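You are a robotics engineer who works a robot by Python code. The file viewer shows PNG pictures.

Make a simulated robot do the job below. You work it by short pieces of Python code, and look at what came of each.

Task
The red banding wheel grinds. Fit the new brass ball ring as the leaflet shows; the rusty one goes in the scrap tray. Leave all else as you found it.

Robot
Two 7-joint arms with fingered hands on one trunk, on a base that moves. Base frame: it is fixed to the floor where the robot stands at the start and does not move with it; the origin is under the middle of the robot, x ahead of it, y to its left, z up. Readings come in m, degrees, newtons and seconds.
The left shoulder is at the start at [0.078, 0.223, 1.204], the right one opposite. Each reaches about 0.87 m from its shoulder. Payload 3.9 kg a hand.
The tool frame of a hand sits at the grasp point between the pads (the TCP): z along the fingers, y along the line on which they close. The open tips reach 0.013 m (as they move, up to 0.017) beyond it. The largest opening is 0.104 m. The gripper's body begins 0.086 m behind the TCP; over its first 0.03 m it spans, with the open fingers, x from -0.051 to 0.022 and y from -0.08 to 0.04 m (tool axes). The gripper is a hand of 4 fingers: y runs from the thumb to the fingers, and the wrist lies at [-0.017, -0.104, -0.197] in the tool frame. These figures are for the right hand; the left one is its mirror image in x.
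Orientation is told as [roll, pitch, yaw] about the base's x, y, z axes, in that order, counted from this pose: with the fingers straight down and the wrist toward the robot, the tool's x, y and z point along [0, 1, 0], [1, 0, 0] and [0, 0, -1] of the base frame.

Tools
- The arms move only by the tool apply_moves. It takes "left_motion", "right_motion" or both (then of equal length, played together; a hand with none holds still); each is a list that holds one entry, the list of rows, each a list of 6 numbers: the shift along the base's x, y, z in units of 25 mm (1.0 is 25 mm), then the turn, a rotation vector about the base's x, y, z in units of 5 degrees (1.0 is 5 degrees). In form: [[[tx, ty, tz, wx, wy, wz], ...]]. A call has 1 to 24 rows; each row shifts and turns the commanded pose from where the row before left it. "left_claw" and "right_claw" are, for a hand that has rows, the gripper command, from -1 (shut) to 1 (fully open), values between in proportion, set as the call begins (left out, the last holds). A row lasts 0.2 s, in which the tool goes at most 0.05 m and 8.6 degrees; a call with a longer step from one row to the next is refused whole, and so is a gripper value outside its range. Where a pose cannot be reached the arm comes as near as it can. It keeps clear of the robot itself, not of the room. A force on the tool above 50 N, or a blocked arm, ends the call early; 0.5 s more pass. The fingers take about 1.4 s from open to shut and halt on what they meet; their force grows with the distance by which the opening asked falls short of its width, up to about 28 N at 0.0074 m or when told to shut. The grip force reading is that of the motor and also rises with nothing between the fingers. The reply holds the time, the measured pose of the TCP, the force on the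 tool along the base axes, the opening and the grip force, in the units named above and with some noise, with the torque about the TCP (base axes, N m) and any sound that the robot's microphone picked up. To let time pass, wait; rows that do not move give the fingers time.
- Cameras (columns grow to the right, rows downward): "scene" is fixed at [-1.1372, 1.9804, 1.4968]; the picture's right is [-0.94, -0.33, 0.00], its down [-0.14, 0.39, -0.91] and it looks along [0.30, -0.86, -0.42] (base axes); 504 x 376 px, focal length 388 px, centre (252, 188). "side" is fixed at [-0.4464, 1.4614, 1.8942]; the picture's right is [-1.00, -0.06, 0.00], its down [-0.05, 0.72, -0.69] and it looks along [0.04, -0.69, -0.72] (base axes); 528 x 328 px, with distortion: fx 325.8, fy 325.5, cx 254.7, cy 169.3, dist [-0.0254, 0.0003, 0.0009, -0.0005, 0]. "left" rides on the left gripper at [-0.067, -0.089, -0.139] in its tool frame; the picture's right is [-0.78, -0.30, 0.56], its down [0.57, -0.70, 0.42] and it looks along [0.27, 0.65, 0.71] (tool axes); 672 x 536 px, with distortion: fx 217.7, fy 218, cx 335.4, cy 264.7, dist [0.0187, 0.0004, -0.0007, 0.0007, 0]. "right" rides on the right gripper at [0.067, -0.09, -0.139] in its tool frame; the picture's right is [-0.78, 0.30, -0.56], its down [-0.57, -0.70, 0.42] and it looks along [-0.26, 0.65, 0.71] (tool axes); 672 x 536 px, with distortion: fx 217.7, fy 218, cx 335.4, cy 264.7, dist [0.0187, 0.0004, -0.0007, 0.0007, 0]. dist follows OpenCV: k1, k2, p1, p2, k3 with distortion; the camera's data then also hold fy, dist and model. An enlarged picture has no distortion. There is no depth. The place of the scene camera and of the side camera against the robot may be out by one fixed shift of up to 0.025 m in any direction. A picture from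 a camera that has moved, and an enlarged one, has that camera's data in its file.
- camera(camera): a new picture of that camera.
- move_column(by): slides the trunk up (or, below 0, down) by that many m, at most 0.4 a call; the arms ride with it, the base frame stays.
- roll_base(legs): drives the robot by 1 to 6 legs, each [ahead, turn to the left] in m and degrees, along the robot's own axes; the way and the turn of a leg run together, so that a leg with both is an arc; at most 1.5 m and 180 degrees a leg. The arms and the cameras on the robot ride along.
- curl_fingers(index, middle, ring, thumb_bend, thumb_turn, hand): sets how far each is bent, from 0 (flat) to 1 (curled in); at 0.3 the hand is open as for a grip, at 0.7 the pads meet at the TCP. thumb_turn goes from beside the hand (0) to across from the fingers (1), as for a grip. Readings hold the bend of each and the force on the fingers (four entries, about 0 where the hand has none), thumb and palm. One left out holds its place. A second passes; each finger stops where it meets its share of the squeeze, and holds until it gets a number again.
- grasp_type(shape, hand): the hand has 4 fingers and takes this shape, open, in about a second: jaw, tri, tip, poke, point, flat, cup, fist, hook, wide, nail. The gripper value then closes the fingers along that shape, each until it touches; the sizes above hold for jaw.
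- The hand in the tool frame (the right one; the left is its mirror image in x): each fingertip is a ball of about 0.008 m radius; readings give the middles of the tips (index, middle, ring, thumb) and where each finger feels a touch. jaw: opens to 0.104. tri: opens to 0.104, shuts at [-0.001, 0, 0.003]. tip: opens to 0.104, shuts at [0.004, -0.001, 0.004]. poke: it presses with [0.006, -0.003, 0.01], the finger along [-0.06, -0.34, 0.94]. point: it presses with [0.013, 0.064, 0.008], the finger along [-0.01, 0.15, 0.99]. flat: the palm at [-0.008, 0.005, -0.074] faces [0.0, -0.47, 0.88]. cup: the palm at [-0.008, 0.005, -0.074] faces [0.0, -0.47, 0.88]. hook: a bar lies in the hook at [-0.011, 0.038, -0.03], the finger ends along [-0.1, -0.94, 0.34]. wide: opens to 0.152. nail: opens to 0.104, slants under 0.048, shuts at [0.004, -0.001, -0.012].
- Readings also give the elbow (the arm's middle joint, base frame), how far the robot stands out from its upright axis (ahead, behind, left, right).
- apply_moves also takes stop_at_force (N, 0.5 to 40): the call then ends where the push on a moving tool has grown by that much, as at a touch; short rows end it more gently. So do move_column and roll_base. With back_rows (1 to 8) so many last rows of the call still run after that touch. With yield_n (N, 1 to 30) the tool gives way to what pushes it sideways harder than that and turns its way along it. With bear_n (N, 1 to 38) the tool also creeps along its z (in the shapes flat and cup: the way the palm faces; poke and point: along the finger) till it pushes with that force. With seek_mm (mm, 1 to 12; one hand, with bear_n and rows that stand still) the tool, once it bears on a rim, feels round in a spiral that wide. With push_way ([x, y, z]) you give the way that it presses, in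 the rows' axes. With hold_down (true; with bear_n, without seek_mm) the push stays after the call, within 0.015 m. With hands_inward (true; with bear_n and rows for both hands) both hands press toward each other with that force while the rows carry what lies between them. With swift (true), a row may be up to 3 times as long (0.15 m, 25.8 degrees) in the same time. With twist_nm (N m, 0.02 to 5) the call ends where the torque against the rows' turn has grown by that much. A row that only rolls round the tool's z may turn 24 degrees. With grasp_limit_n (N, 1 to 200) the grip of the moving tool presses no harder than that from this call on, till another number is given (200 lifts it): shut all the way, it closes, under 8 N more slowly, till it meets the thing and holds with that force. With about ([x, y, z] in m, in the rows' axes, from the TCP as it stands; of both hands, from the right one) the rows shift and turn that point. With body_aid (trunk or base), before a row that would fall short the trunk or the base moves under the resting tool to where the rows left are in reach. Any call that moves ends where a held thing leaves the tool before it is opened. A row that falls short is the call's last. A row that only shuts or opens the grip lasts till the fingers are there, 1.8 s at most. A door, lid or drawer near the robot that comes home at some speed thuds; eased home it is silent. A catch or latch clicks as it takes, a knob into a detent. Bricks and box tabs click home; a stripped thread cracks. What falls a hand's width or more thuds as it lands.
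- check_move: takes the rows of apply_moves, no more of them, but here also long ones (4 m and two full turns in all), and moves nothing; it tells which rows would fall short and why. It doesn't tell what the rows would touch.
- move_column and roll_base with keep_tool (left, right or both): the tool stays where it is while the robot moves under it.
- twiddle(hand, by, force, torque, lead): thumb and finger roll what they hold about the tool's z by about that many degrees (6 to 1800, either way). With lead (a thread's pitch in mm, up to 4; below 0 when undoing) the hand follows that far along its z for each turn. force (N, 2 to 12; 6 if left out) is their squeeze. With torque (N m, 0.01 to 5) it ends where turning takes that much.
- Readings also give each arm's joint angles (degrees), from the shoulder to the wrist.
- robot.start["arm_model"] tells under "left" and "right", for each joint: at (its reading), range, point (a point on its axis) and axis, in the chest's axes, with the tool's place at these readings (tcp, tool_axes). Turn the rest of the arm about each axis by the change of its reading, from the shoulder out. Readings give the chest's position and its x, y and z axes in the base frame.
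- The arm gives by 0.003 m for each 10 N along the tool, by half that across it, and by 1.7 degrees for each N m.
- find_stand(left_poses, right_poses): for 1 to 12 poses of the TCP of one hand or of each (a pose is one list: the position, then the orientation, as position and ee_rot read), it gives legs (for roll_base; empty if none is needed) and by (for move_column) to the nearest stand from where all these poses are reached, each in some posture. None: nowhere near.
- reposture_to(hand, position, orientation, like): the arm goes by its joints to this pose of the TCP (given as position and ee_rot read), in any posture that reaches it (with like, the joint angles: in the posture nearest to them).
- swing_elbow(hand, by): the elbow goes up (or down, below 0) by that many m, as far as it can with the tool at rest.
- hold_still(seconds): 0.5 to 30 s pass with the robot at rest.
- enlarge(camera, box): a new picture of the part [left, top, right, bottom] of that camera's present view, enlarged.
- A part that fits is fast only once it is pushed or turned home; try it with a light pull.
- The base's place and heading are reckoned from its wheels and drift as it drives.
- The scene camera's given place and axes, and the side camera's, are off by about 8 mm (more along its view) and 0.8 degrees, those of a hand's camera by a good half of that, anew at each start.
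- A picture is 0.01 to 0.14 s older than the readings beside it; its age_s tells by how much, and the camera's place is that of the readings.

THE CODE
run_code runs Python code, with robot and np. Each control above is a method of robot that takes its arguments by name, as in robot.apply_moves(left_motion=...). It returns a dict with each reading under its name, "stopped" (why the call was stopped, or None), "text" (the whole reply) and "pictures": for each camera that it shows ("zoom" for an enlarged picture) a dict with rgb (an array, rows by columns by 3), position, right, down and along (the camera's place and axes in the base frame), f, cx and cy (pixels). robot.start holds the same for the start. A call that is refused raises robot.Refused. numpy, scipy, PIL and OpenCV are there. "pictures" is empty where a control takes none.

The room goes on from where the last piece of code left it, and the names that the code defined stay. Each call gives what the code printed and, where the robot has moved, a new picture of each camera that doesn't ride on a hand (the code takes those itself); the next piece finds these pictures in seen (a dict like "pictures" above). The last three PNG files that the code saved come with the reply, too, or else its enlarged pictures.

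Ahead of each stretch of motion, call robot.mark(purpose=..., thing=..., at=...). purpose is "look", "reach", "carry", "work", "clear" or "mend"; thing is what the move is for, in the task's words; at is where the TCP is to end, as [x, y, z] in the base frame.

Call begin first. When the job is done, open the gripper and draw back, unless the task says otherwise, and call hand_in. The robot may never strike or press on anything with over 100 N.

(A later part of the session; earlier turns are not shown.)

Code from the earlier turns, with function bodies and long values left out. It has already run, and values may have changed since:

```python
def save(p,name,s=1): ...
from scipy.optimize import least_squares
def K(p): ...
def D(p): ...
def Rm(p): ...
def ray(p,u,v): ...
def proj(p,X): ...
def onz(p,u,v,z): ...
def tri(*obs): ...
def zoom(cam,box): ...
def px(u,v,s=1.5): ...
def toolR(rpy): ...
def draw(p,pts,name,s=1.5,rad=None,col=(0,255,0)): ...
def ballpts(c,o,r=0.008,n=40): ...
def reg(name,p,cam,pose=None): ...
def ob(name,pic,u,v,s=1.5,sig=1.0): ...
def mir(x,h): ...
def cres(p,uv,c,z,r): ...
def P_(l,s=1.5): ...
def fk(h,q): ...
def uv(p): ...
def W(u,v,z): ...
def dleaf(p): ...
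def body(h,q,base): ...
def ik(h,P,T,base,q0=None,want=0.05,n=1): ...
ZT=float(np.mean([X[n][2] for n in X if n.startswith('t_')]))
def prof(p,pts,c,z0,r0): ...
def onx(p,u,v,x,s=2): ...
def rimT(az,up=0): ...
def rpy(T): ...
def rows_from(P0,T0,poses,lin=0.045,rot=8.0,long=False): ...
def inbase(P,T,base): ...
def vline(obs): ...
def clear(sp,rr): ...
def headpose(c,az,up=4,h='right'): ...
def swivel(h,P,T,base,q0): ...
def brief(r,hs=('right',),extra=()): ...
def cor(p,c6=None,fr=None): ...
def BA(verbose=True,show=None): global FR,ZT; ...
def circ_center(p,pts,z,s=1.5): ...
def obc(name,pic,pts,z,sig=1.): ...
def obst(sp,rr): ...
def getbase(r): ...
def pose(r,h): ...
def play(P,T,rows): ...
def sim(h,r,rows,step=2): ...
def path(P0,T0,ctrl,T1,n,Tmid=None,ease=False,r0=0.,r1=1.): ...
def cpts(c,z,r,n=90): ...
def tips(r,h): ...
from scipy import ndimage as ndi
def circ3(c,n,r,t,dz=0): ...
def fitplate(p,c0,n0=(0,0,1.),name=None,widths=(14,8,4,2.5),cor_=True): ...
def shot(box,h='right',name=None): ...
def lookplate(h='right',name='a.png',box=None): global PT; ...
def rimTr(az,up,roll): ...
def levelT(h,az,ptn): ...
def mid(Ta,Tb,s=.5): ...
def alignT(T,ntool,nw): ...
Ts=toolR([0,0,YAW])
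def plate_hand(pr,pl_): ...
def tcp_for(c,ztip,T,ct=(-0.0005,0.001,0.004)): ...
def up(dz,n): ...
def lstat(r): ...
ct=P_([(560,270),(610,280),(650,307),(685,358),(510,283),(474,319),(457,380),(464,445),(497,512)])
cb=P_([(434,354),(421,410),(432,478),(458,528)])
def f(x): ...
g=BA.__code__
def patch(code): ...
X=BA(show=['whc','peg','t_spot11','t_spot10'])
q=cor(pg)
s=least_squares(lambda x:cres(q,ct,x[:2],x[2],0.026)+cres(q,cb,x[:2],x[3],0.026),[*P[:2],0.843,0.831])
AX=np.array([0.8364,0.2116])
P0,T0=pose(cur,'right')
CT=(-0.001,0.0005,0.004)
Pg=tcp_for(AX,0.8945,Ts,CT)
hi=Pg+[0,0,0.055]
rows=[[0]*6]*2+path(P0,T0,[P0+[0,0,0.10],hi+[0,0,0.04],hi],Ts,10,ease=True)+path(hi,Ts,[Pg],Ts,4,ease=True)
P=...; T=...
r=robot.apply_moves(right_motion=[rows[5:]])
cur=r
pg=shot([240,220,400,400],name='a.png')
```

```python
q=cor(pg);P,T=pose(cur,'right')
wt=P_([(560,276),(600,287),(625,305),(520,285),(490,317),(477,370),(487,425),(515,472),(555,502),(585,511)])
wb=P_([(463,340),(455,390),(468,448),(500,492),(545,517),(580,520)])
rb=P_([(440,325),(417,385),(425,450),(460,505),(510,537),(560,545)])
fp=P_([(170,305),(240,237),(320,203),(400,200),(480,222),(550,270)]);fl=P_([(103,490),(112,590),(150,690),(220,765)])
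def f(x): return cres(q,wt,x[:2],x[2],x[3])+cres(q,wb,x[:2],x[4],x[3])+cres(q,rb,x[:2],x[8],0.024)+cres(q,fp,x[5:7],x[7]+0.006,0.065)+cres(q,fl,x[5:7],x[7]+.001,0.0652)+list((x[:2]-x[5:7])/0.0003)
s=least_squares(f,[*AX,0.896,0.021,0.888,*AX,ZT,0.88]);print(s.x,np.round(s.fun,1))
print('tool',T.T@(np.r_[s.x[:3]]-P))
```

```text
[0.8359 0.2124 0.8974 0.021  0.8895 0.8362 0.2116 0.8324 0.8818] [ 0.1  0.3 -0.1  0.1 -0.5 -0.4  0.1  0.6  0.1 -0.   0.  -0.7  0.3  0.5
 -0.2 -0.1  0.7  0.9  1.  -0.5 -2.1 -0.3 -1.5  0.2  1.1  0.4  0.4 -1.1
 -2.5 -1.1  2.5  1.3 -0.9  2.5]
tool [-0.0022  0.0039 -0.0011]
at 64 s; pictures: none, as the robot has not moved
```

```python
d=T@np.array([-0.001,0.0034,-0.0025])/0.025
r=robot.apply_moves(right_motion=[[[*map(float,d),0,0,0],[0]*6]],right_claw=0.1)
r=robot.apply_moves(right_motion=[[[0]*6]],right_claw=-1,grasp_limit_n=12); brief(r); cur=r
pg=shot([240,220,400,400],name='a.png');W2_GRIP=(pose(cur,'right'),pg)
```

```text
t 66.7 stopped: None
  right position [0.8351, 0.2124, 0.9007]
  right ee_rot [0.1, -0.3, 60.0]
  right force [-0.3, -1.0, -0.3]
  right ft_torque [0.02, 0.02, 0.0]
  right grip_width 0.0354
  right bend [0.58, 0.59, 0.96, 0.55, 1.0]
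  right finger forces [2.5, 2.7, 0.1, 0.0, 5.0, 0.0]
  right fingertips [[0.0092, 0.0243, 0.0039], [-0.0109, 0.0219, 0.004], [-0.0303, -0.0068, -0.0561], [0.0006, -0.0278, 0.0031]]
  right joint angles [27.4, 36.5, -27.3, 76.1, 47.6, -50.5, -5.2]
  right elbow [0.5404, -0.1219, 1.131]
  base [0.1336, 0.0458, 35.8] [0.1363, 0.0432, 1.3313]
  + left_mean force [0.22, 0.0, -0.14]
  + left_touch [[-0.0109, 0.0317, 0.0063], [0.0101, 0.0282, 0.0039], None, [-0.0087, 0.0215, -0.016]]
  + right_mean force [0.04, -0.11, 0.51]
  + right_touch [[0.006, 0.018, 0.0043], [-0.0093, 0.0173, 0.0053], None, [-0.0003, -0.0223, 0.0043]]
  + right joints allow a turn about the tool's z of [120.0, -50.0]
at 67 s; pictures: scene, side, a.png
```

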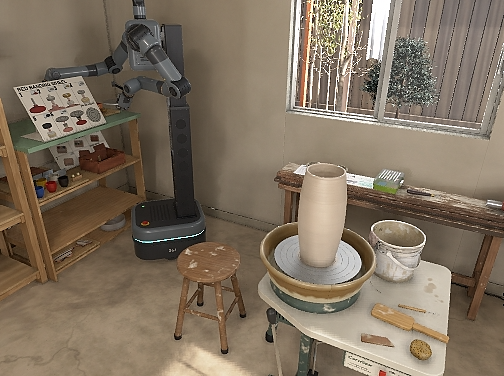

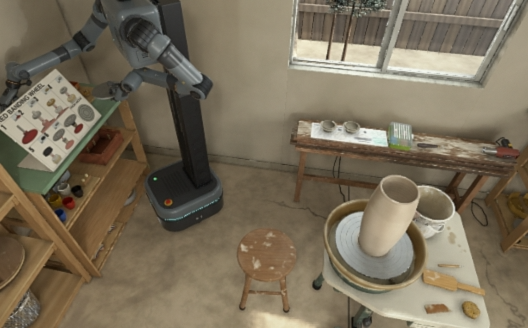

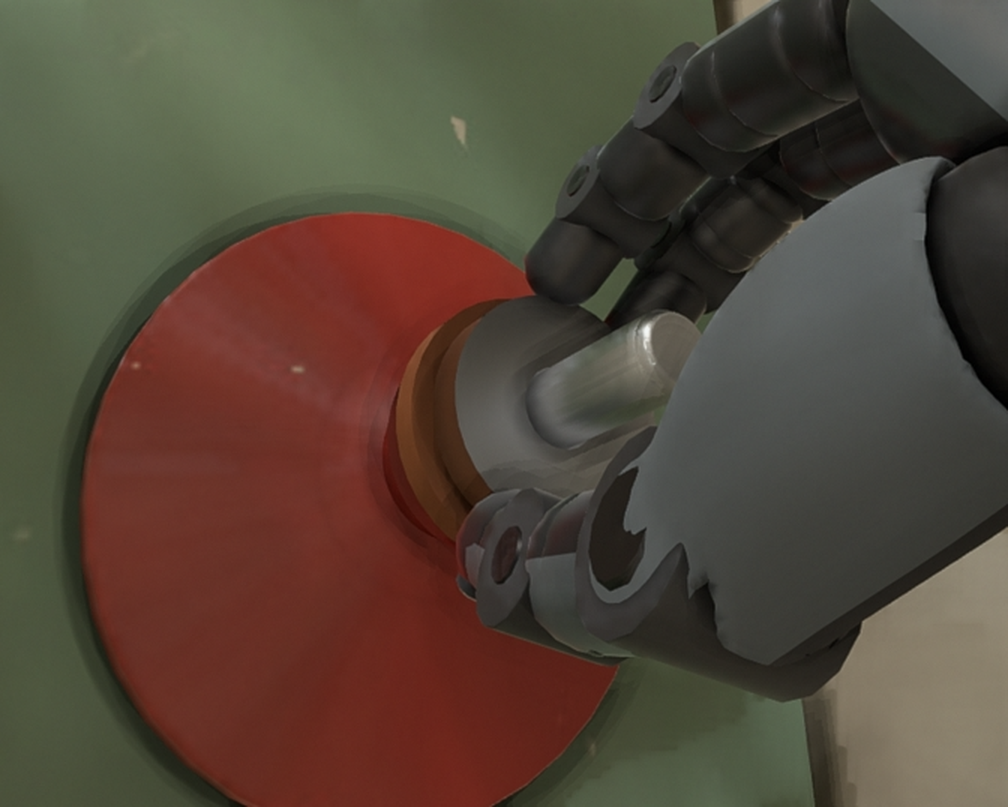

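```python
PW=W(0.375,0.28,0.849)
robot.mark(purpose='carry',thing='upper washer',at=[float(PW[0]),float(PW[1]),0.843])
r=robot.apply_moves(right_motion=[up(0.027,4)]); brief(r); cur=r
pg=shot([240,220,400,400],name='a.png')
```

```text
t 67.8 stopped: stopped in row 4 (right hand): the held thing left the tool; the commanded pose is now the measured one
  right position [0.8367, 0.2123, 0.91]
  right ee_rot [0.1, -0.3, 60.0]
  right force [-3.5, -3.5, 0.0]
  right ft_torque [-0.02, -0.01, -0.03]
  right grip_width 0.0196
  right bend [0.69, 0.7, 1.0, 0.62, 1.0]
  right finger forces [0.0, 0.0, 0.0, 0.0, 3.9, 0.0]
  right fingertips [[0.0077, 0.0118, 0.0016], [-0.011, 0.0111, 0.002], [-0.0303, -0.0047, -0.0623], [0.0004, -0.0144, 0.0015]]
  right joint angles [27.4, 37.2, -26.8, 77.6, 47.8, -51.9, -4.6]
  right elbow [0.5399, -0.1254, 1.1383]
  base [0.1335, 0.0458, 35.7] [0.1351, 0.043, 1.3308]
  + left_touch [[-0.011, 0.0314, 0.0061], [0.0099, 0.0284, 0.0042], None, [-0.0096, 0.0217, -0.0165]]
  + right_touch [None, None, None, [0.0002, -0.0074, 0.0011]]
  + right joints allow a turn about the tool's z of [120.0, -50.0]
  + stopped in row 4 (right hand) the held thing left the tool; the commanded pose is now the measured one
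at 68 s; pictures: scene, side, a.png
```

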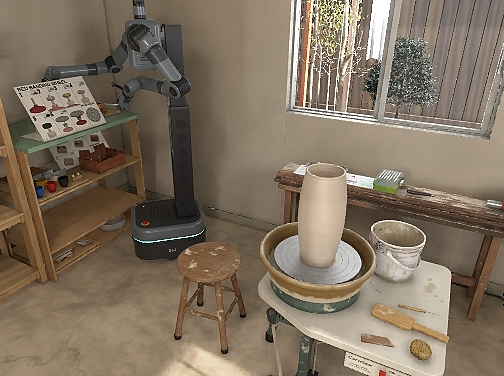

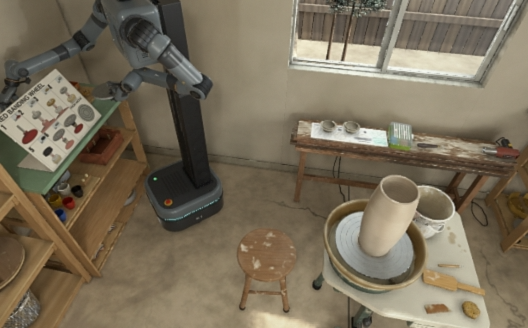

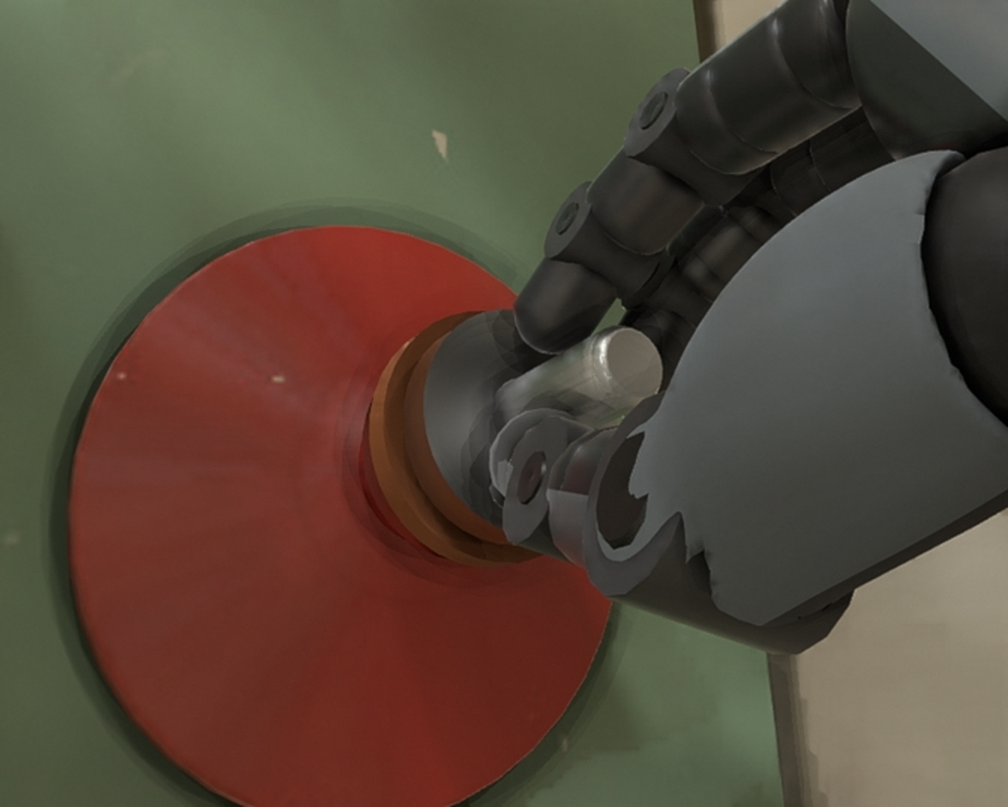

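```python
P0,T0=pose(cur,'right')
Pg=np.array([0.8351,0.2124,0.8975])
robot.mark(purpose='mend',thing='upper washer',at=[float(v) for v in Pg])
r=robot.apply_moves(right_motion=[[[0]*6]*3+path(P0,T0,[Pg],Ts,3)+[[0]*6]],right_claw=0.15); brief(r); cur=r
pg=shot([240,220,400,400],name='a.png')
def grad_fit(p,circs,x0,fn,name=None,widths=(8,4,2.5),mask=None,thr=2.0):
    q=cor(p);g=ndi.gaussian_filter(p['rgb'].astype(float),(0.8,0.8,0));x=np.array(x0,float)
    def model(x,dt=0): return np.vstack([proj(q,circ3(c,n,r,np.radians(t)+dt)) for (c,n,r),t in zip(fn(x),circs)])
    for w in widths:
        m=model(x);d=model(x,0.01)-m;nn=np.c_[-d[:,1],d[:,0]];nn/=np.linalg.norm(nn,axis=1)[:,None]
        s_=np.arange(-w,w+.01,.25);pts=m[:,None]+s_[None,:,None]*nn[:,None]
        val=np.stack([ndi.map_coordinates(g[...,k],[pts[...,1],pts[...,0]],order=1) for k in range(3)],-1)
        gr=np.linalg.norm(np.gradient(val,axis=1),axis=-1)*4
        k=gr.argmax(1);ok=(gr.max(1)>thr)&(k>0)&(k<len(s_)-1);tg=pts[np.arange(len(k)),k]
        if mask is not None: ok&=ndi.map_coordinates(mask.astype(float),[tg[:,1],tg[:,0]],order=0)>0.5
        s=least_squares(lambda x:((model(x)-tg)*nn).sum(1)[ok],x,loss='cauchy',f_scale=max(w/5,.5),x_scale=0.001);x=s.x
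    print('fit',x,'n',ok.sum(),'/',len(ok),'mad',np.median(np.abs(s.fun)).round(2))
    if name: draw(q,np.vstack([circ3(c,n,r,np.radians(t)) for (c,n,r),t in zip(fn(x),circs)]),name)
    return x
```

```text
t 70.2 stopped: None
  right position [0.8347, 0.2124, 0.8983]
  right ee_rot [-0.3, 0.1, 60.0]
  right force [-0.9, 0.4, 0.0]
  right ft_torque [0.06, -0.01, -0.01]
  right grip_width 0.0628
  right bend [0.47, 0.47, 0.95, 0.45, 1.0]
  right finger forces [0.1, 0.0, 0.0, 0.1, 0.1, 0.0]
  right fingertips [[0.0104, 0.0368, 0.0042], [-0.0118, 0.0376, 0.0047], [-0.0292, -0.0075, -0.0543], [-0.0004, -0.0394, 0.0026]]
  right joint angles [27.3, 36.4, -27.5, 76.1, 47.0, -50.6, -4.9]
  right elbow [0.5394, -0.1216, 1.1355]
  base [0.1336, 0.0458, 35.7] [0.1372, 0.0442, 1.3323]
  + left_touch [[-0.0111, 0.0318, 0.0054], [0.0099, 0.0283, 0.0038], None, [-0.0088, 0.0214, -0.0156]]
  + right joints allow a turn about the tool's z of [120.0, -50.0]
at 70 s; pictures: scene, side, a.png
```

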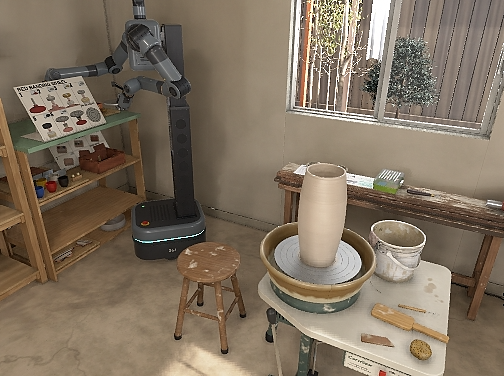

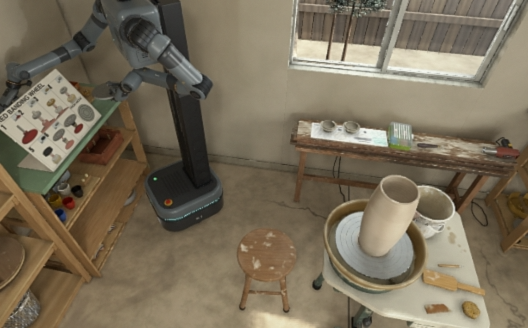

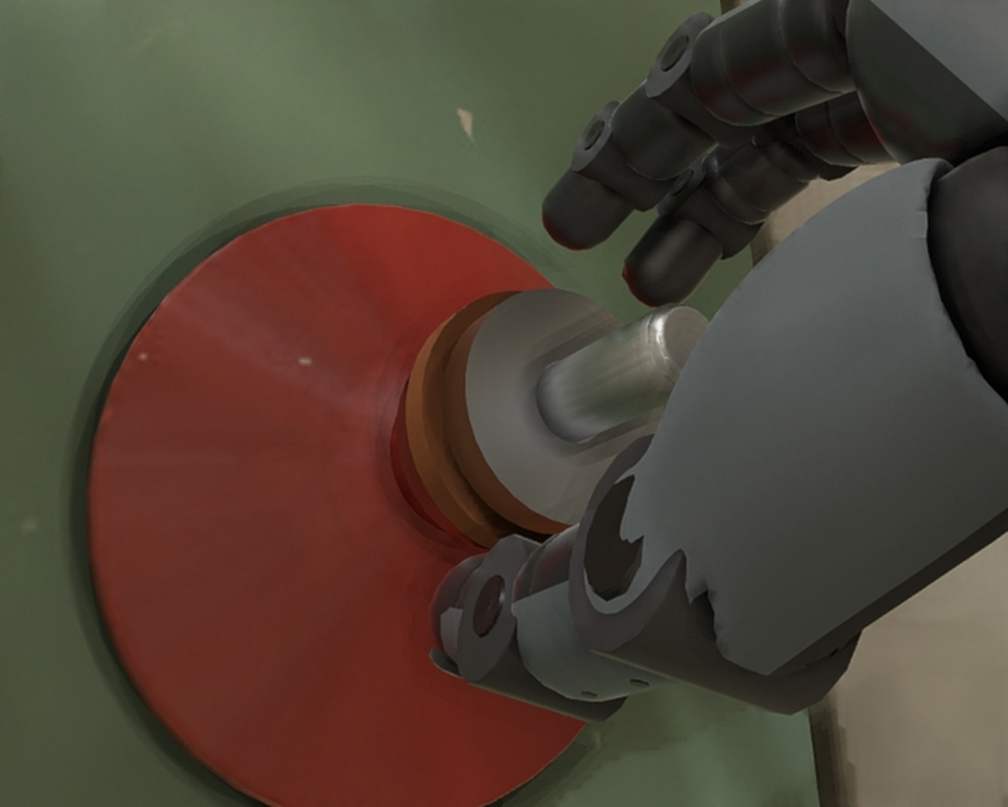

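```python
Z=np.array([0,0,1.])
def stackfit(p,ztop,rtop,name=None,arc=(-125,30)):
    P,T=pose(p['rd'],'right')
    circs=[np.linspace(*arc,50),np.linspace(-115,-45,30),np.linspace(-15,60,30)]
    def fn(x): return [(np.array([x[0],x[1],x[2]]),Z,rtop),(np.array([x[3],x[4],x[5]+0.006]),Z,0.065),(np.array([x[3],x[4],x[5]+0.001]),Z,0.0652)]
    x=grad_fit(p,circs,[*AX,ztop,*AX,0.832],fn,name)
    print(' part top in tool',T.T@(x[:3]-P),' foot in tool',T.T@(x[3:6]-P));return x
x=stackfit(W2_GRIP[1],0.897,0.021,'a.png');x=stackfit(pg,0.897,0.021,'b.png')
```

```text
fit [0.8374 0.2135 0.8952 0.8372 0.2134 0.8298] n 104 / 110 mad 0.2
 part top in tool [-0.0015  0.0021  0.0055]  foot in tool [-0.0015  0.0015  0.0709]
fit [0.8363 0.2134 0.8956 0.8367 0.2135 0.8296] n 105 / 110 mad 0.26
 part top in tool [-0.0009  0.0017  0.0027]  foot in tool [-0.0008  0.0021  0.0687]
at 70 s; pictures: a.png, b.png
```

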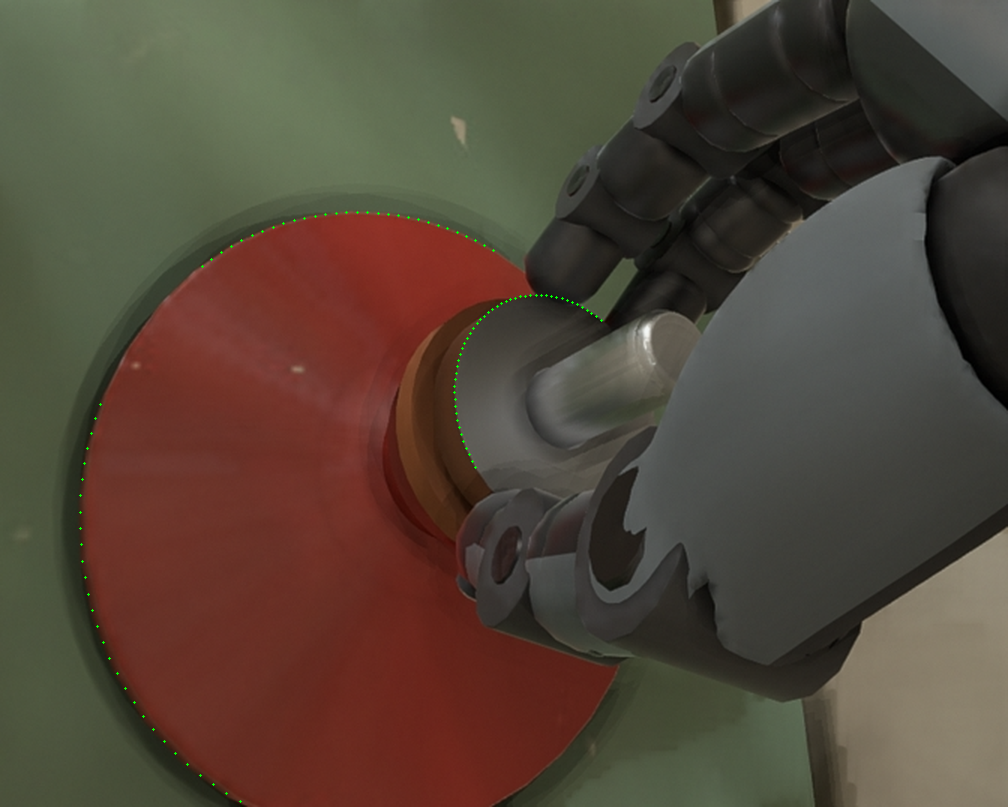

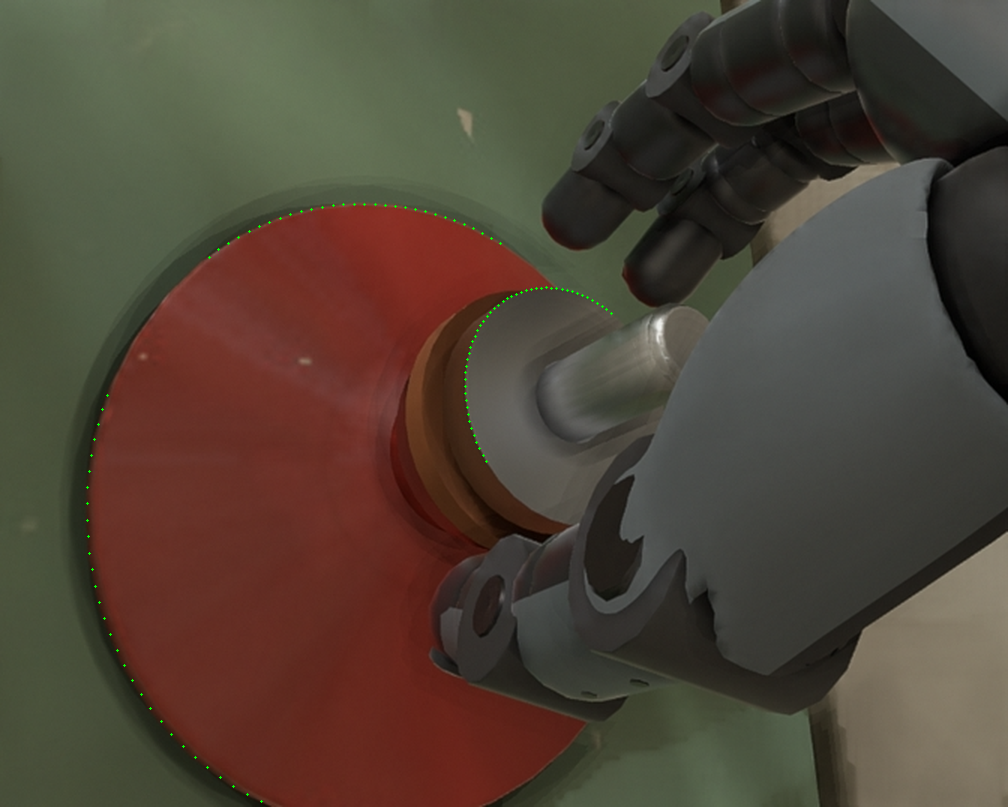

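```python
r=robot.apply_moves(right_motion=[[[0,0,-0.07,0,0,0],[0]*6]])
r=robot.apply_moves(right_motion=[[[0]*6]],right_claw=-1,grasp_limit_n=12); brief(r); cur=r
pg=shot([240,220,400,400]);W2_GRIP=(pose(cur,'right'),pg);x=stackfit(pg,0.896,0.021,'a.png')
```

```text
t 72.7 stopped: None
  right position [0.835, 0.2127, 0.8958]
  right ee_rot [-0.2, 0.0, 60.0]
  right force [1.0, 3.0, 0.4]
  right ft_torque [0.04, -0.02, 0.0]
  right grip_width 0.033
  right bend [0.58, 0.58, 0.98, 0.57, 1.0]
  right finger forces [6.0, 6.1, 0.0, 0.1, 10.0, 0.0]
  right fingertips [[0.0094, 0.0226, 0.0035], [-0.0112, 0.0232, 0.0036], [-0.0303, -0.007, -0.0572], [-0.0007, -0.0283, 0.003]]
  right joint angles [27.4, 36.2, -27.6, 75.6, 47.0, -50.3, -5.1]
  right elbow [0.54, -0.1226, 1.134]
  base [0.1336, 0.0459, 35.8] [0.1375, 0.0444, 1.3323]
  + left_mean force [0.05, -0.06, -0.27]
  + left_touch [[-0.0113, 0.0318, 0.0058], [0.0101, 0.0282, 0.0039], None, [-0.0093, 0.0223, -0.0159]]
  + right_mean force [0.17, 0.35, 0.08]
  + right_touch [[0.0059, 0.0186, 0.0044], [-0.0081, 0.0179, 0.0075], None, [0.0006, -0.0224, 0.0032]]
  + right joints allow a turn about the tool's z of [120.0, -50.0]
fit [0.8247 0.2054 0.9144 0.8371 0.2121 0.8325] n 82 / 110 mad 0.39
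 part top in tool [ 0.0052 -0.0115 -0.0186]  foot in tool [-0.0019  0.0006  0.0633]
at 73 s; pictures: scene, side, a.png
```

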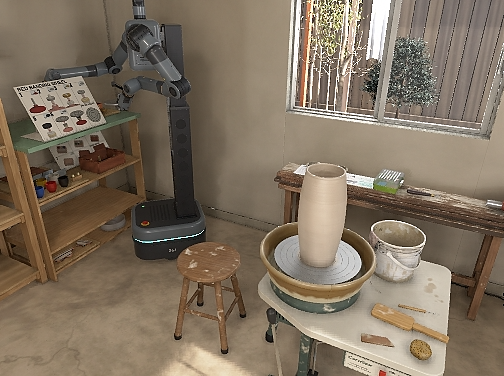

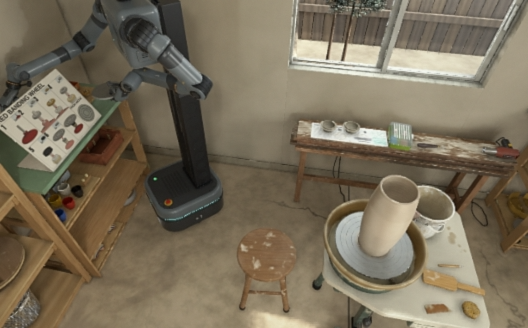

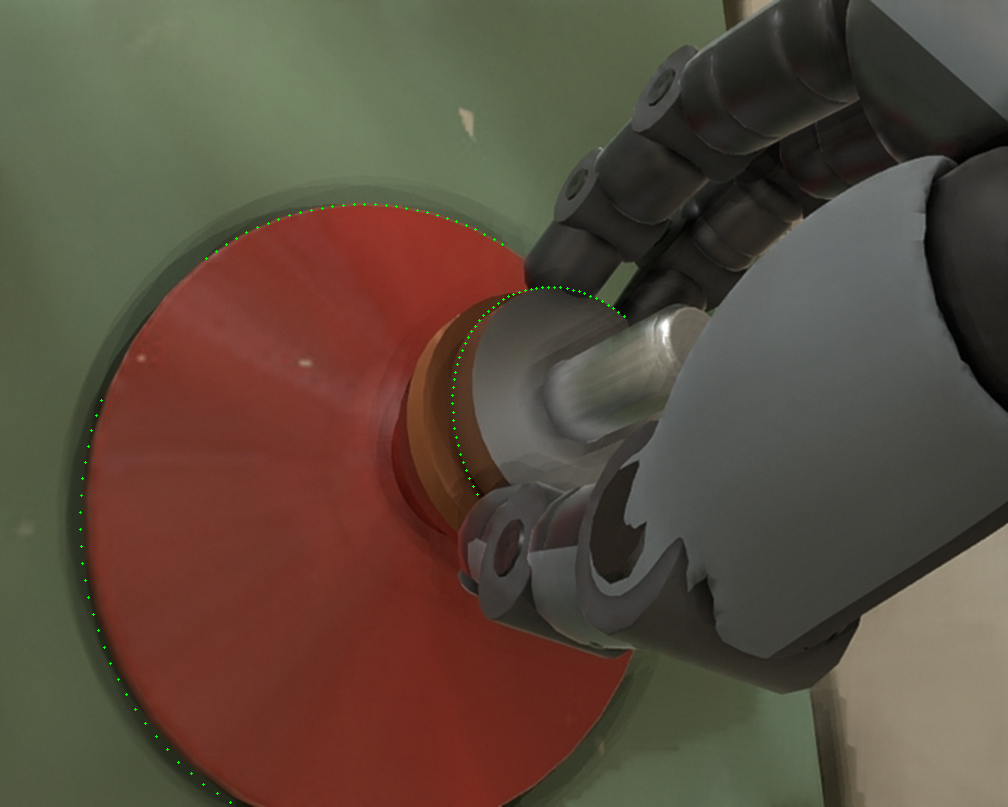

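```python
robot.mark(purpose='carry',thing='upper washer',at=[0.618,-0.064,0.875])
r=robot.apply_moves(right_motion=[up(0.024,4)]); brief(r); cur=r
pg=shot([240,220,400,400],name='a.png')
```

```text
t 73.9 stopped: None
  right position [0.8346, 0.2125, 0.9194]
  right ee_rot [-0.2, 0.1, 60.0]
  right force [0.3, 1.2, -0.7]
  right ft_torque [0.0, -0.02, -0.02]
  right grip_width 0.0326
  right bend [0.58, 0.59, 1.0, 0.57, 1.0]
  right finger forces [5.9, 6.0, 0.0, 0.1, 11.0, 0.0]
  right fingertips [[0.0094, 0.0226, 0.0035], [-0.0117, 0.0219, 0.0045], [-0.0296, -0.005, -0.0632], [-0.0007, -0.0283, 0.003]]
  right joint angles [27.4, 37.7, -26.6, 79.2, 47.1, -53.3, -3.5]
  right elbow [0.54, -0.1292, 1.1398]
  base [0.1336, 0.0458, 35.7] [0.1374, 0.0443, 1.3323]
  + left_touch [[-0.0109, 0.0322, 0.0063], [0.0101, 0.0275, 0.0041], None, [-0.0083, 0.022, -0.0156]]
  + right_touch [[0.0063, 0.0175, 0.004], [-0.0095, 0.0178, 0.0042], None, [0.0004, -0.0219, 0.0026]]
  + right joints allow a turn about the tool's z of [130.0, -50.0]
at 74 s; pictures: scene, side, a.png
```

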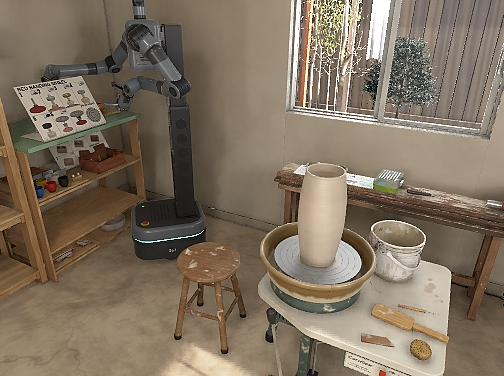

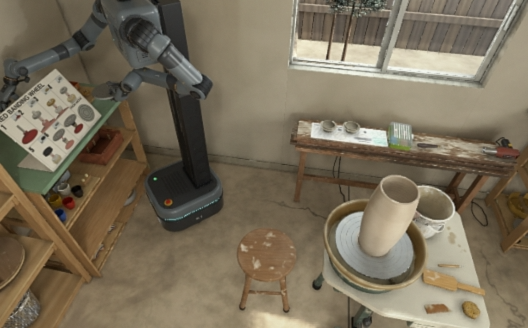

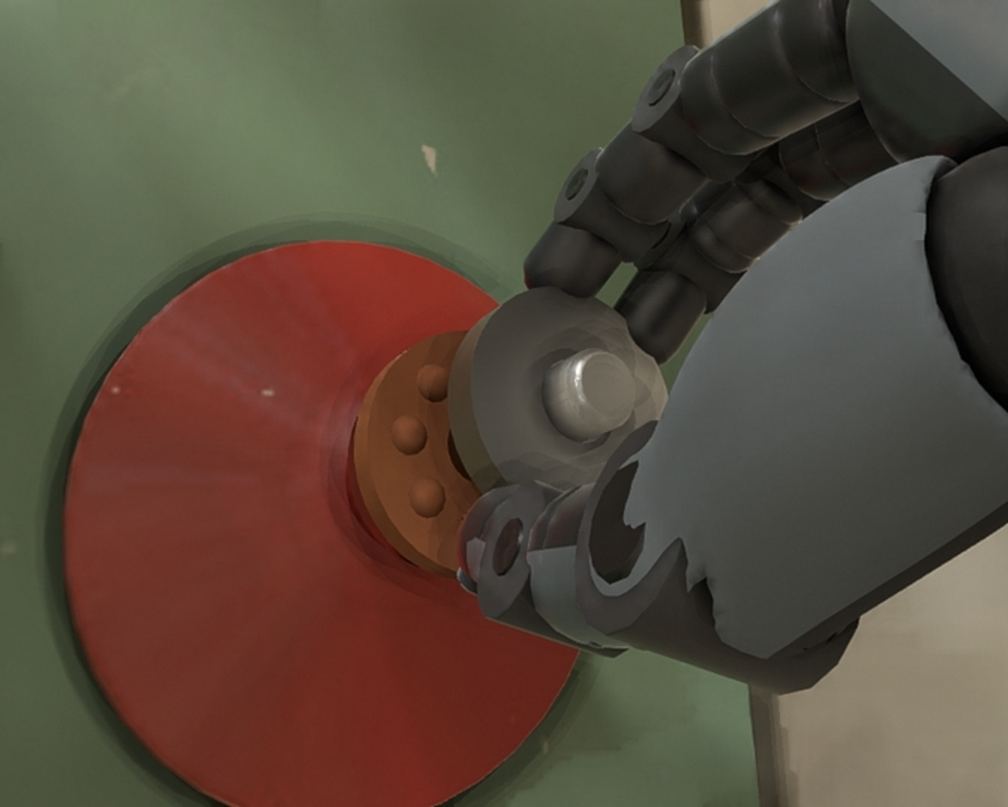

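```python
P0,T0=pose(cur,'right');OFF_W=T0.T@(np.array([*AX,P0[2]])-P0);print(OFF_W)
PEG=X['peg'].copy()
Ph_=np.array([PEG[0],PEG[1],0.918])-Ts@OFF_W
P1=P0+[0,0,0.03]
rows=up(0.03,3)+path(P1,T0,[P1+[0,0,0.02],Ph_+[0,0,0.05],Ph_],Ts,14,ease=True)
print(robot.check_move(right_motion=[rows])['text'].split('\n')[0])
r=robot.apply_moves(right_motion=[rows]); brief(r); cur=r; lstat(r)
pg=shot([240,220,400,400],name='a.png')
```

```text
[-0.002   0.0001  0.    ]
every row is in reach
t 77.7 stopped: None
  right position [0.6179, -0.0638, 0.92]
  right ee_rot [-0.1, 0.1, 60.0]
  right force [0.6, 0.0, -0.1]
  right ft_torque [0.0, 0.02, -0.04]
  right grip_width 0.0327
  right bend [0.59, 0.59, 1.0, 0.57, 1.0]
  right finger forces [5.8, 6.0, 0.0, 0.0, 10.9, 0.0]
  right fingertips [[0.0094, 0.0226, 0.0035], [-0.0117, 0.0219, 0.0045], [-0.0296, -0.005, -0.0632], [-0.0007, -0.0283, 0.003]]
  right joint angles [-47.3, 52.3, 7.2, 133.0, 52.8, -41.5, -12.1]
  right elbow [0.3112, -0.3667, 1.2162]
  base [0.1336, 0.0458, 35.8] [0.1372, 0.044, 1.3323]
  + left_touch [[-0.0106, 0.0323, 0.0066], [0.01, 0.0276, 0.0036], None, [-0.0091, 0.0224, -0.0164]]
  + right_touch [[0.0061, 0.0182, 0.0046], [-0.0091, 0.0178, 0.0043], None, [-0.0006, -0.0224, 0.0027]]
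  + right joints allow a turn about the tool's z of [90.0, -210.0]
  left [-0.0101, 0.0368, 0.0045] [-0.0098, 0.0173, -0.0164] [20.9, 9.0, 0.0, 0.0, 23.3, 0.0]
at 78 s; pictures: scene, side, a.png
```

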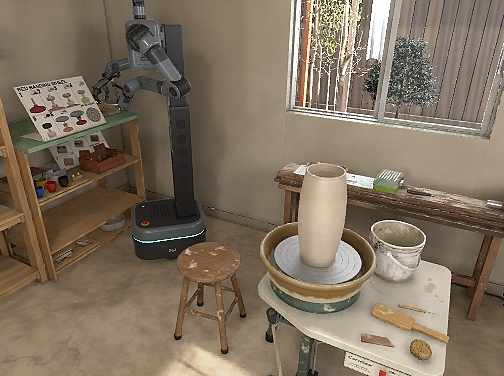

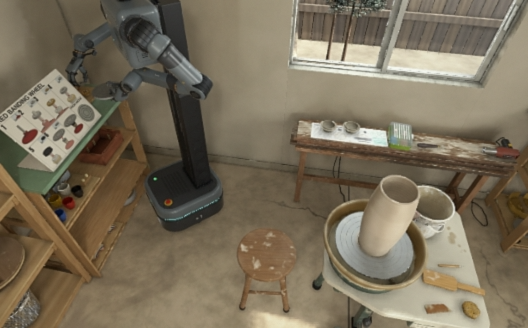

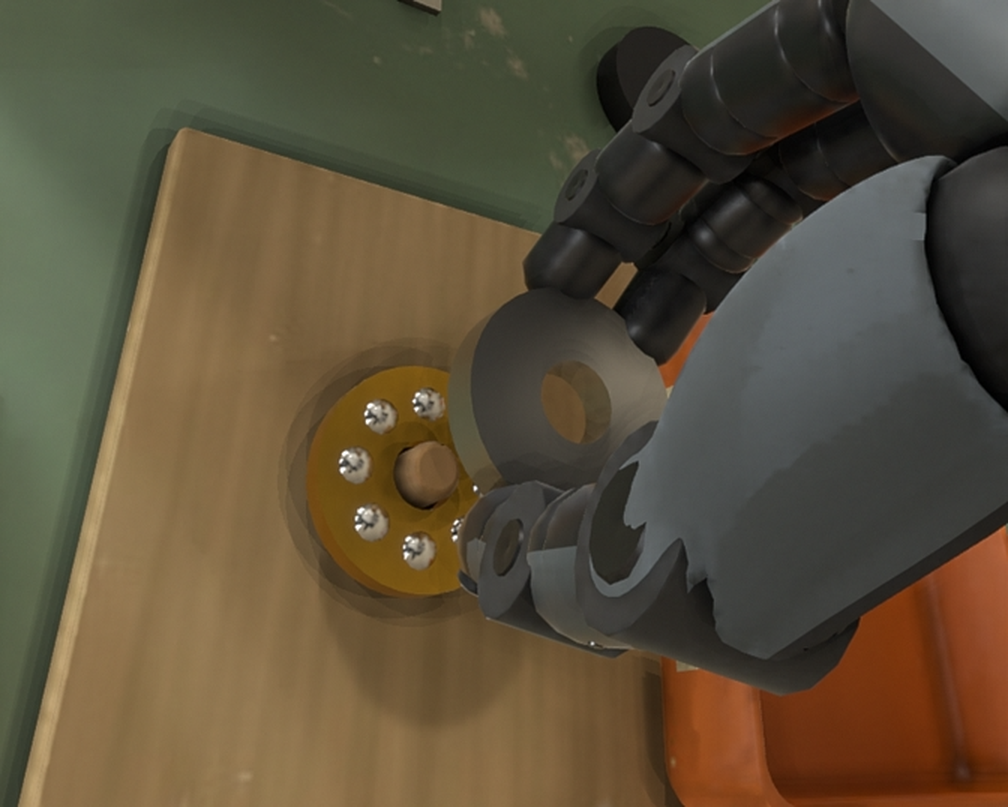

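```python
print(cur['stands out'],uv(cur['right_elbow']))
q=cor(pg);P,T=pose(cur,'right')
wt=P_([(550,288),(505,302),(480,335),(471,385),(480,438),(503,478),(625,317),(655,358),(667,400)])
wh=P_([(542,392),(548,370),(570,361),(595,371),(611,405),(604,432),(583,443),(556,428)])
s=least_squares(lambda x:cres(q,wt,x[:2],x[2],0.021)+cres(q,wh,x[:2],x[2],x[3]),[*P[:2],0.92,0.007]);print('washer',s.x,np.round(s.fun,1),T.T@(s.x[:3]-P));cw=s.x[:3].copy()
balls=P_([(428,403),(379,416),(354,465),(371,522),(418,550)])
rt=P_([(445,370),(410,366),(365,379),(333,412),(319,465),(330,522),(365,570),(415,594),(455,590)])
s=least_squares(lambda x:cres(q,rt,x[:2],x[2],0.024)+cres(q,balls,x[:2],x[2]+0.0005,x[3]),[*PEG[:2],0.862,0.015]);print('ring',s.x,np.round(s.fun,1),T.T@(s.x[:3]-P));cr=s.x[:3].copy()
print('peg top',onz(q,*px(436,469),cr[2]+0.0055),PEG)
sim('right',cur,up(-0.05,5),1)
```

```text
[0.393, 0.241, 0.386, 0.513] [-0.0714 -0.213   1.2162]
washer [ 0.6189 -0.0623  0.9197  0.0073] [-0.9  0.5  0.3 -0.4  0.3 -0.1  0.9  0.6 -1.2 -0.2  0.6 -0.7  0.1  0.1
  0.1  0.4 -0.6] [-0.0001  0.0018  0.0003]
ring [ 0.6185 -0.0626  0.8625  0.016 ] [ 0.7 -0.2  0.5  0.7 -0.6 -1.5 -1.1  0.7  0.9 -1.7  0.   1.6  0.8 -0.8] [0.0002 0.0015 0.0575]
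peg top [ 0.6181 -0.0627  0.868 ] [ 0.618  -0.0638  0.8676]
   leaf back right table wheel tray | arm-leaf
0 [ 0.618 -0.064  0.91 ] [0.134 0.232 0.246 0.067 0.193 0.029] 0.215 [-47.  52.   6. 132.  52. -41. -13.] [ 0.31 -0.37  1.21] 0.0
1 [ 0.618 -0.064  0.9  ] [0.137 0.232 0.246 0.057 0.193 0.021] 0.215 [-46.  51.   4. 130.  52. -40. -13.] [ 0.31 -0.36  1.21] 0.0
2 [ 0.618 -0.064  0.89 ] [0.14  0.232 0.246 0.047 0.193 0.015] 0.215 [-45.  51.   3. 129.  51. -39. -14.] [ 0.31 -0.36  1.2 ] 0.0
3 [ 0.618 -0.064  0.88 ] [0.143 0.232 0.246 0.037 0.193 0.013] 0.215 [-44.  50.   1. 127.  50. -38. -15.] [ 0.31 -0.36  1.2 ] 0.0
4 [ 0.618 -0.064  0.87 ] [0.146 0.232 0.246 0.027 0.193 0.013] 0.215 [-43.  50.  -0. 126.  50. -38. -15.] [ 0.32 -0.36  1.19] 0.0
at 78 s; pictures: none, as the robot has not moved
```

```python
r=robot.swing_elbow(hand='right',by=-0.04);print(r['right_position'],r['right_elbow'],r['stands out'],r['stopped']);cur=r
P0,T0=pose(cur,'right')
d=np.array([0.6179-0.0006,-0.0638-0.0003,0.884])-P0
rows=[[*map(float,d/4/0.025),0,0,0]]*4
r=robot.apply_moves(right_motion=[rows]);cur=r;print(r['right_position'])
r=robot.apply_moves(right_motion=[up(-0.016,8)],stop_at_force=2); brief(r); cur=r
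pg=shot([240,220,400,400],name='a.png')
```

```text
[0.6179, -0.0639, 0.9199] [0.2832, -0.3471, 1.1781] [0.393, 0.241, 0.386, 0.473] None
[0.6149, -0.0614, 0.8829]
t 81.8 stopped: stopped in row 7 (right hand): the force on the tool changed by as much as was asked; the commanded pose now lies on the row's line, as far along as the tool got
  right position [0.6165, -0.0634, 0.8737]
  right ee_rot [-0.1, 0.1, 60.0]
  right force [0.8, -0.2, 0.8]
  right ft_torque [-0.03, 0.0, -0.02]
  right grip_width 0.0327
  right bend [0.59, 0.59, 1.0, 0.57, 1.0]
  right finger forces [5.7, 7.3, 0.0, 0.0, 11.0, 0.0]
  right fingertips [[0.0086, 0.0225, 0.004], [-0.0117, 0.0219, 0.0045], [-0.0294, -0.0037, -0.0638], [-0.001, -0.028, 0.0029]]
  right joint angles [-41.8, 39.8, 4.0, 126.5, 50.1, -45.8, -22.5]
  right elbow [0.2858, -0.3367, 1.1617]
  base [0.1336, 0.0458, 35.8] [0.1372, 0.0439, 1.3328]
  + left_touch [[-0.0117, 0.0318, 0.0055], [0.0095, 0.0277, 0.0041], None, [-0.0094, 0.0224, -0.016]]
  + right_touch [[0.0062, 0.0178, 0.004], [-0.0091, 0.0182, 0.005], None, [0.0001, -0.0219, 0.0024]]
  + right joints allow a turn about the tool's z of [50.0, -210.0]
  + stopped in row 7 (right hand) the force on the tool changed by as much as was asked; the commanded pose now lies on the row's line, as far along as the tool got
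at 82 s; pictures: scene, side, a.png
```

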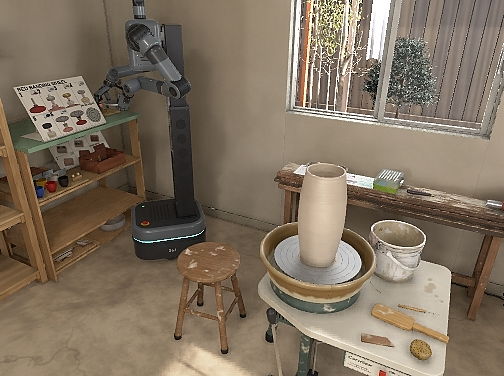

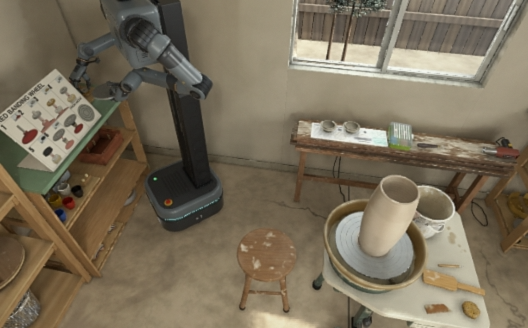

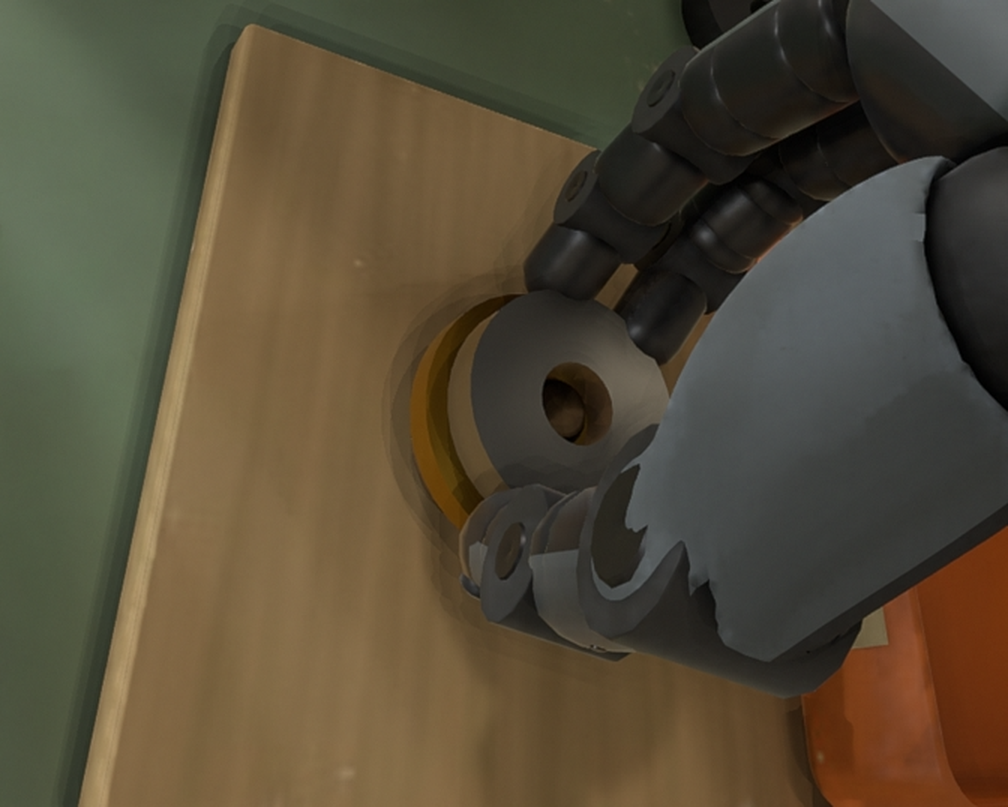

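```python
P0,T0=pose(cur,'right');W_SET=P0.copy()
robot.mark(purpose='clear',thing='upper washer',at=[float(v) for v in P0+[0,0,0.04]])
r=robot.apply_moves(right_motion=[[[0]*6]*2+up(0.04,3)],right_claw=0.35);cur=r;print(r['right_position'],r['stopped'])
pw=shot([240,220,400,400],name='a.png')
P1=P0+[0,0,0.04]
Pg=np.array([0.8350,0.2122,0.8868]);hi=Pg+[0,0,0.07]
rows=path(P1,T0,[P1+[0,0,0.05],hi+[0,0,0.03],hi],Ts,13,ease=True)+path(hi,Ts,[Pg],Ts,5,ease=True)+[[0]*6]*2
sim('right',cur,rows,3)
```

```text
[0.6166, -0.0626, 0.9145] None
Traceback (most recent call last):
  File "code74", line 8, in <module>
    rows=path(P1,T0,[P1+[0,0,0.05],hi+[0,0,0.03],hi],Ts,13,ease=True)+path(hi,Ts,[Pg],Ts,5,ease=True)+[[0]*6]*2
         ~~~~^^^^^^^^^^^^^^^^^^^^^^^^^^^^^^^^^^^^^^^^^^^^^^^^^^^^^^^^
  File "code28", line 43, in path
    mx=np.array(rows);assert np.linalg.norm(mx[:,:3],axis=1).max()<1.99 and np.linalg.norm(mx[:,3:],axis=1).max()<1.71,(np.linalg.norm(mx[:,:3],axis=1).max(),np.linalg.norm(mx[:,3:],axis=1).max())
                             ^^^^^^^^^^^^^^^^^^^^^^^^^^^^^^^^^^^^^^^^^^^^^^^^^^^^^^^^^^^^^^^^^^^^^^^^^^^^^^^^^^^^^^^^^
AssertionError: (np.float64(2.0294059657594423), np.float64(0.002175713034806642))
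at 84 s; pictures: scene, side, a.png
```

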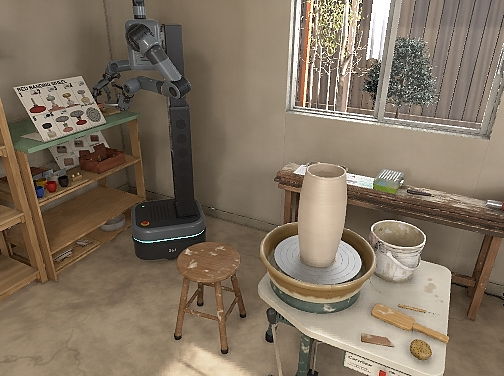

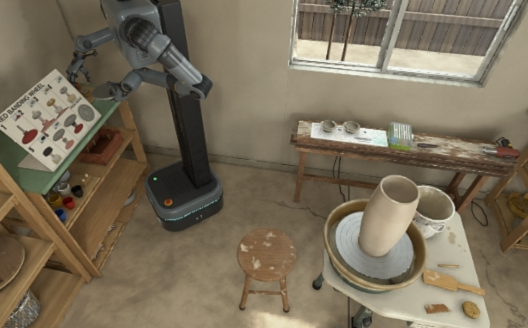

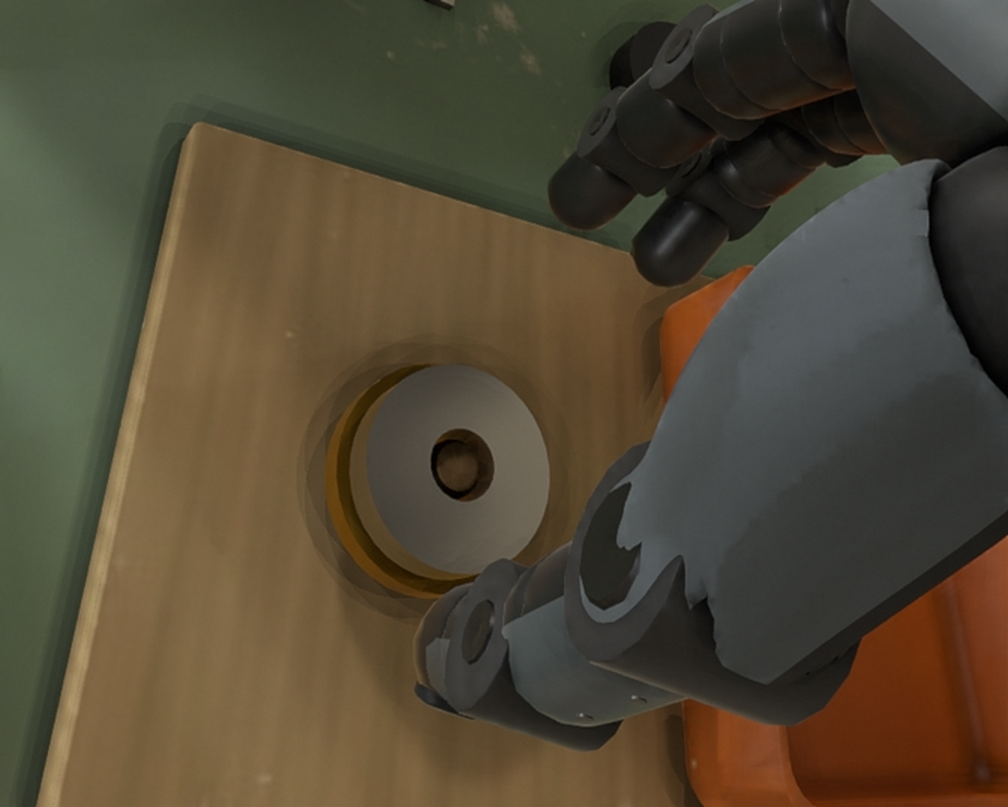

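```python
rows=path(P1,T0,[P1+[0,0,0.05],hi+[0,0,0.03],hi],Ts,15,ease=True)+path(hi,Ts,[Pg],Ts,5,ease=True)+[[0]*6]*2
sim('right',cur,rows,3);print(robot.check_move(right_motion=[rows])['text'].split('\n')[0])
```

```text
leaf back right table wheel tray | arm-leaf
2 [ 0.63  -0.045  0.935] [0.115 0.222 0.266 0.093 0.172 0.049] 0.198 [-41.  43.   9. 134.  51. -53. -15.] [ 0.3  -0.34  1.17] 0.0
5 [0.686 0.025 0.958] [0.087 0.176 0.343 0.115 0.084 0.084] 0.139 [-22.  45.   1. 127.  47. -60.  -6.] [ 0.38 -0.3   1.14] 0.0
8 [0.766 0.125 0.97 ] [0.028 0.111 0.453 0.128 0.016 0.12 ] 0.102 [  5.  42. -11. 109.  45. -65.  -2.] [ 0.48 -0.22  1.12] 0.0
11 [0.821 0.196 0.968] [0.073 0.065 0.53  0.125 0.014 0.18 ] 0.082 [ 22.  37. -17.  90.  44. -63.  -4.] [ 0.53 -0.14  1.13] 0.0
14 [0.835 0.213 0.958] [0.083 0.053 0.549 0.115 0.004 0.193] 0.073 [ 26.  35. -19.  84.  44. -61.  -5.] [ 0.54 -0.12  1.13] 0.0
17 [0.835 0.213 0.914] [ 0.091  0.053  0.549  0.071 -0.011  0.179] 0.06 [ 26.  33. -21.  78.  43. -56.  -8.] [ 0.53 -0.11  1.12] 0.0
20 [0.835 0.213 0.888] [ 0.103  0.053  0.549  0.045 -0.013  0.176] 0.055 [ 26.  31. -22.  74.  44. -52. -10.] [ 0.53 -0.11  1.12] 0.0
21 [0.835 0.213 0.888] [ 0.103  0.053  0.549  0.045 -0.013  0.176] 0.055 [ 26.  31. -22.  74.  44. -52. -10.] [ 0.53 -0.11  1.12] 0.0
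every row is in reach
at 84 s; pictures: scene, side
```

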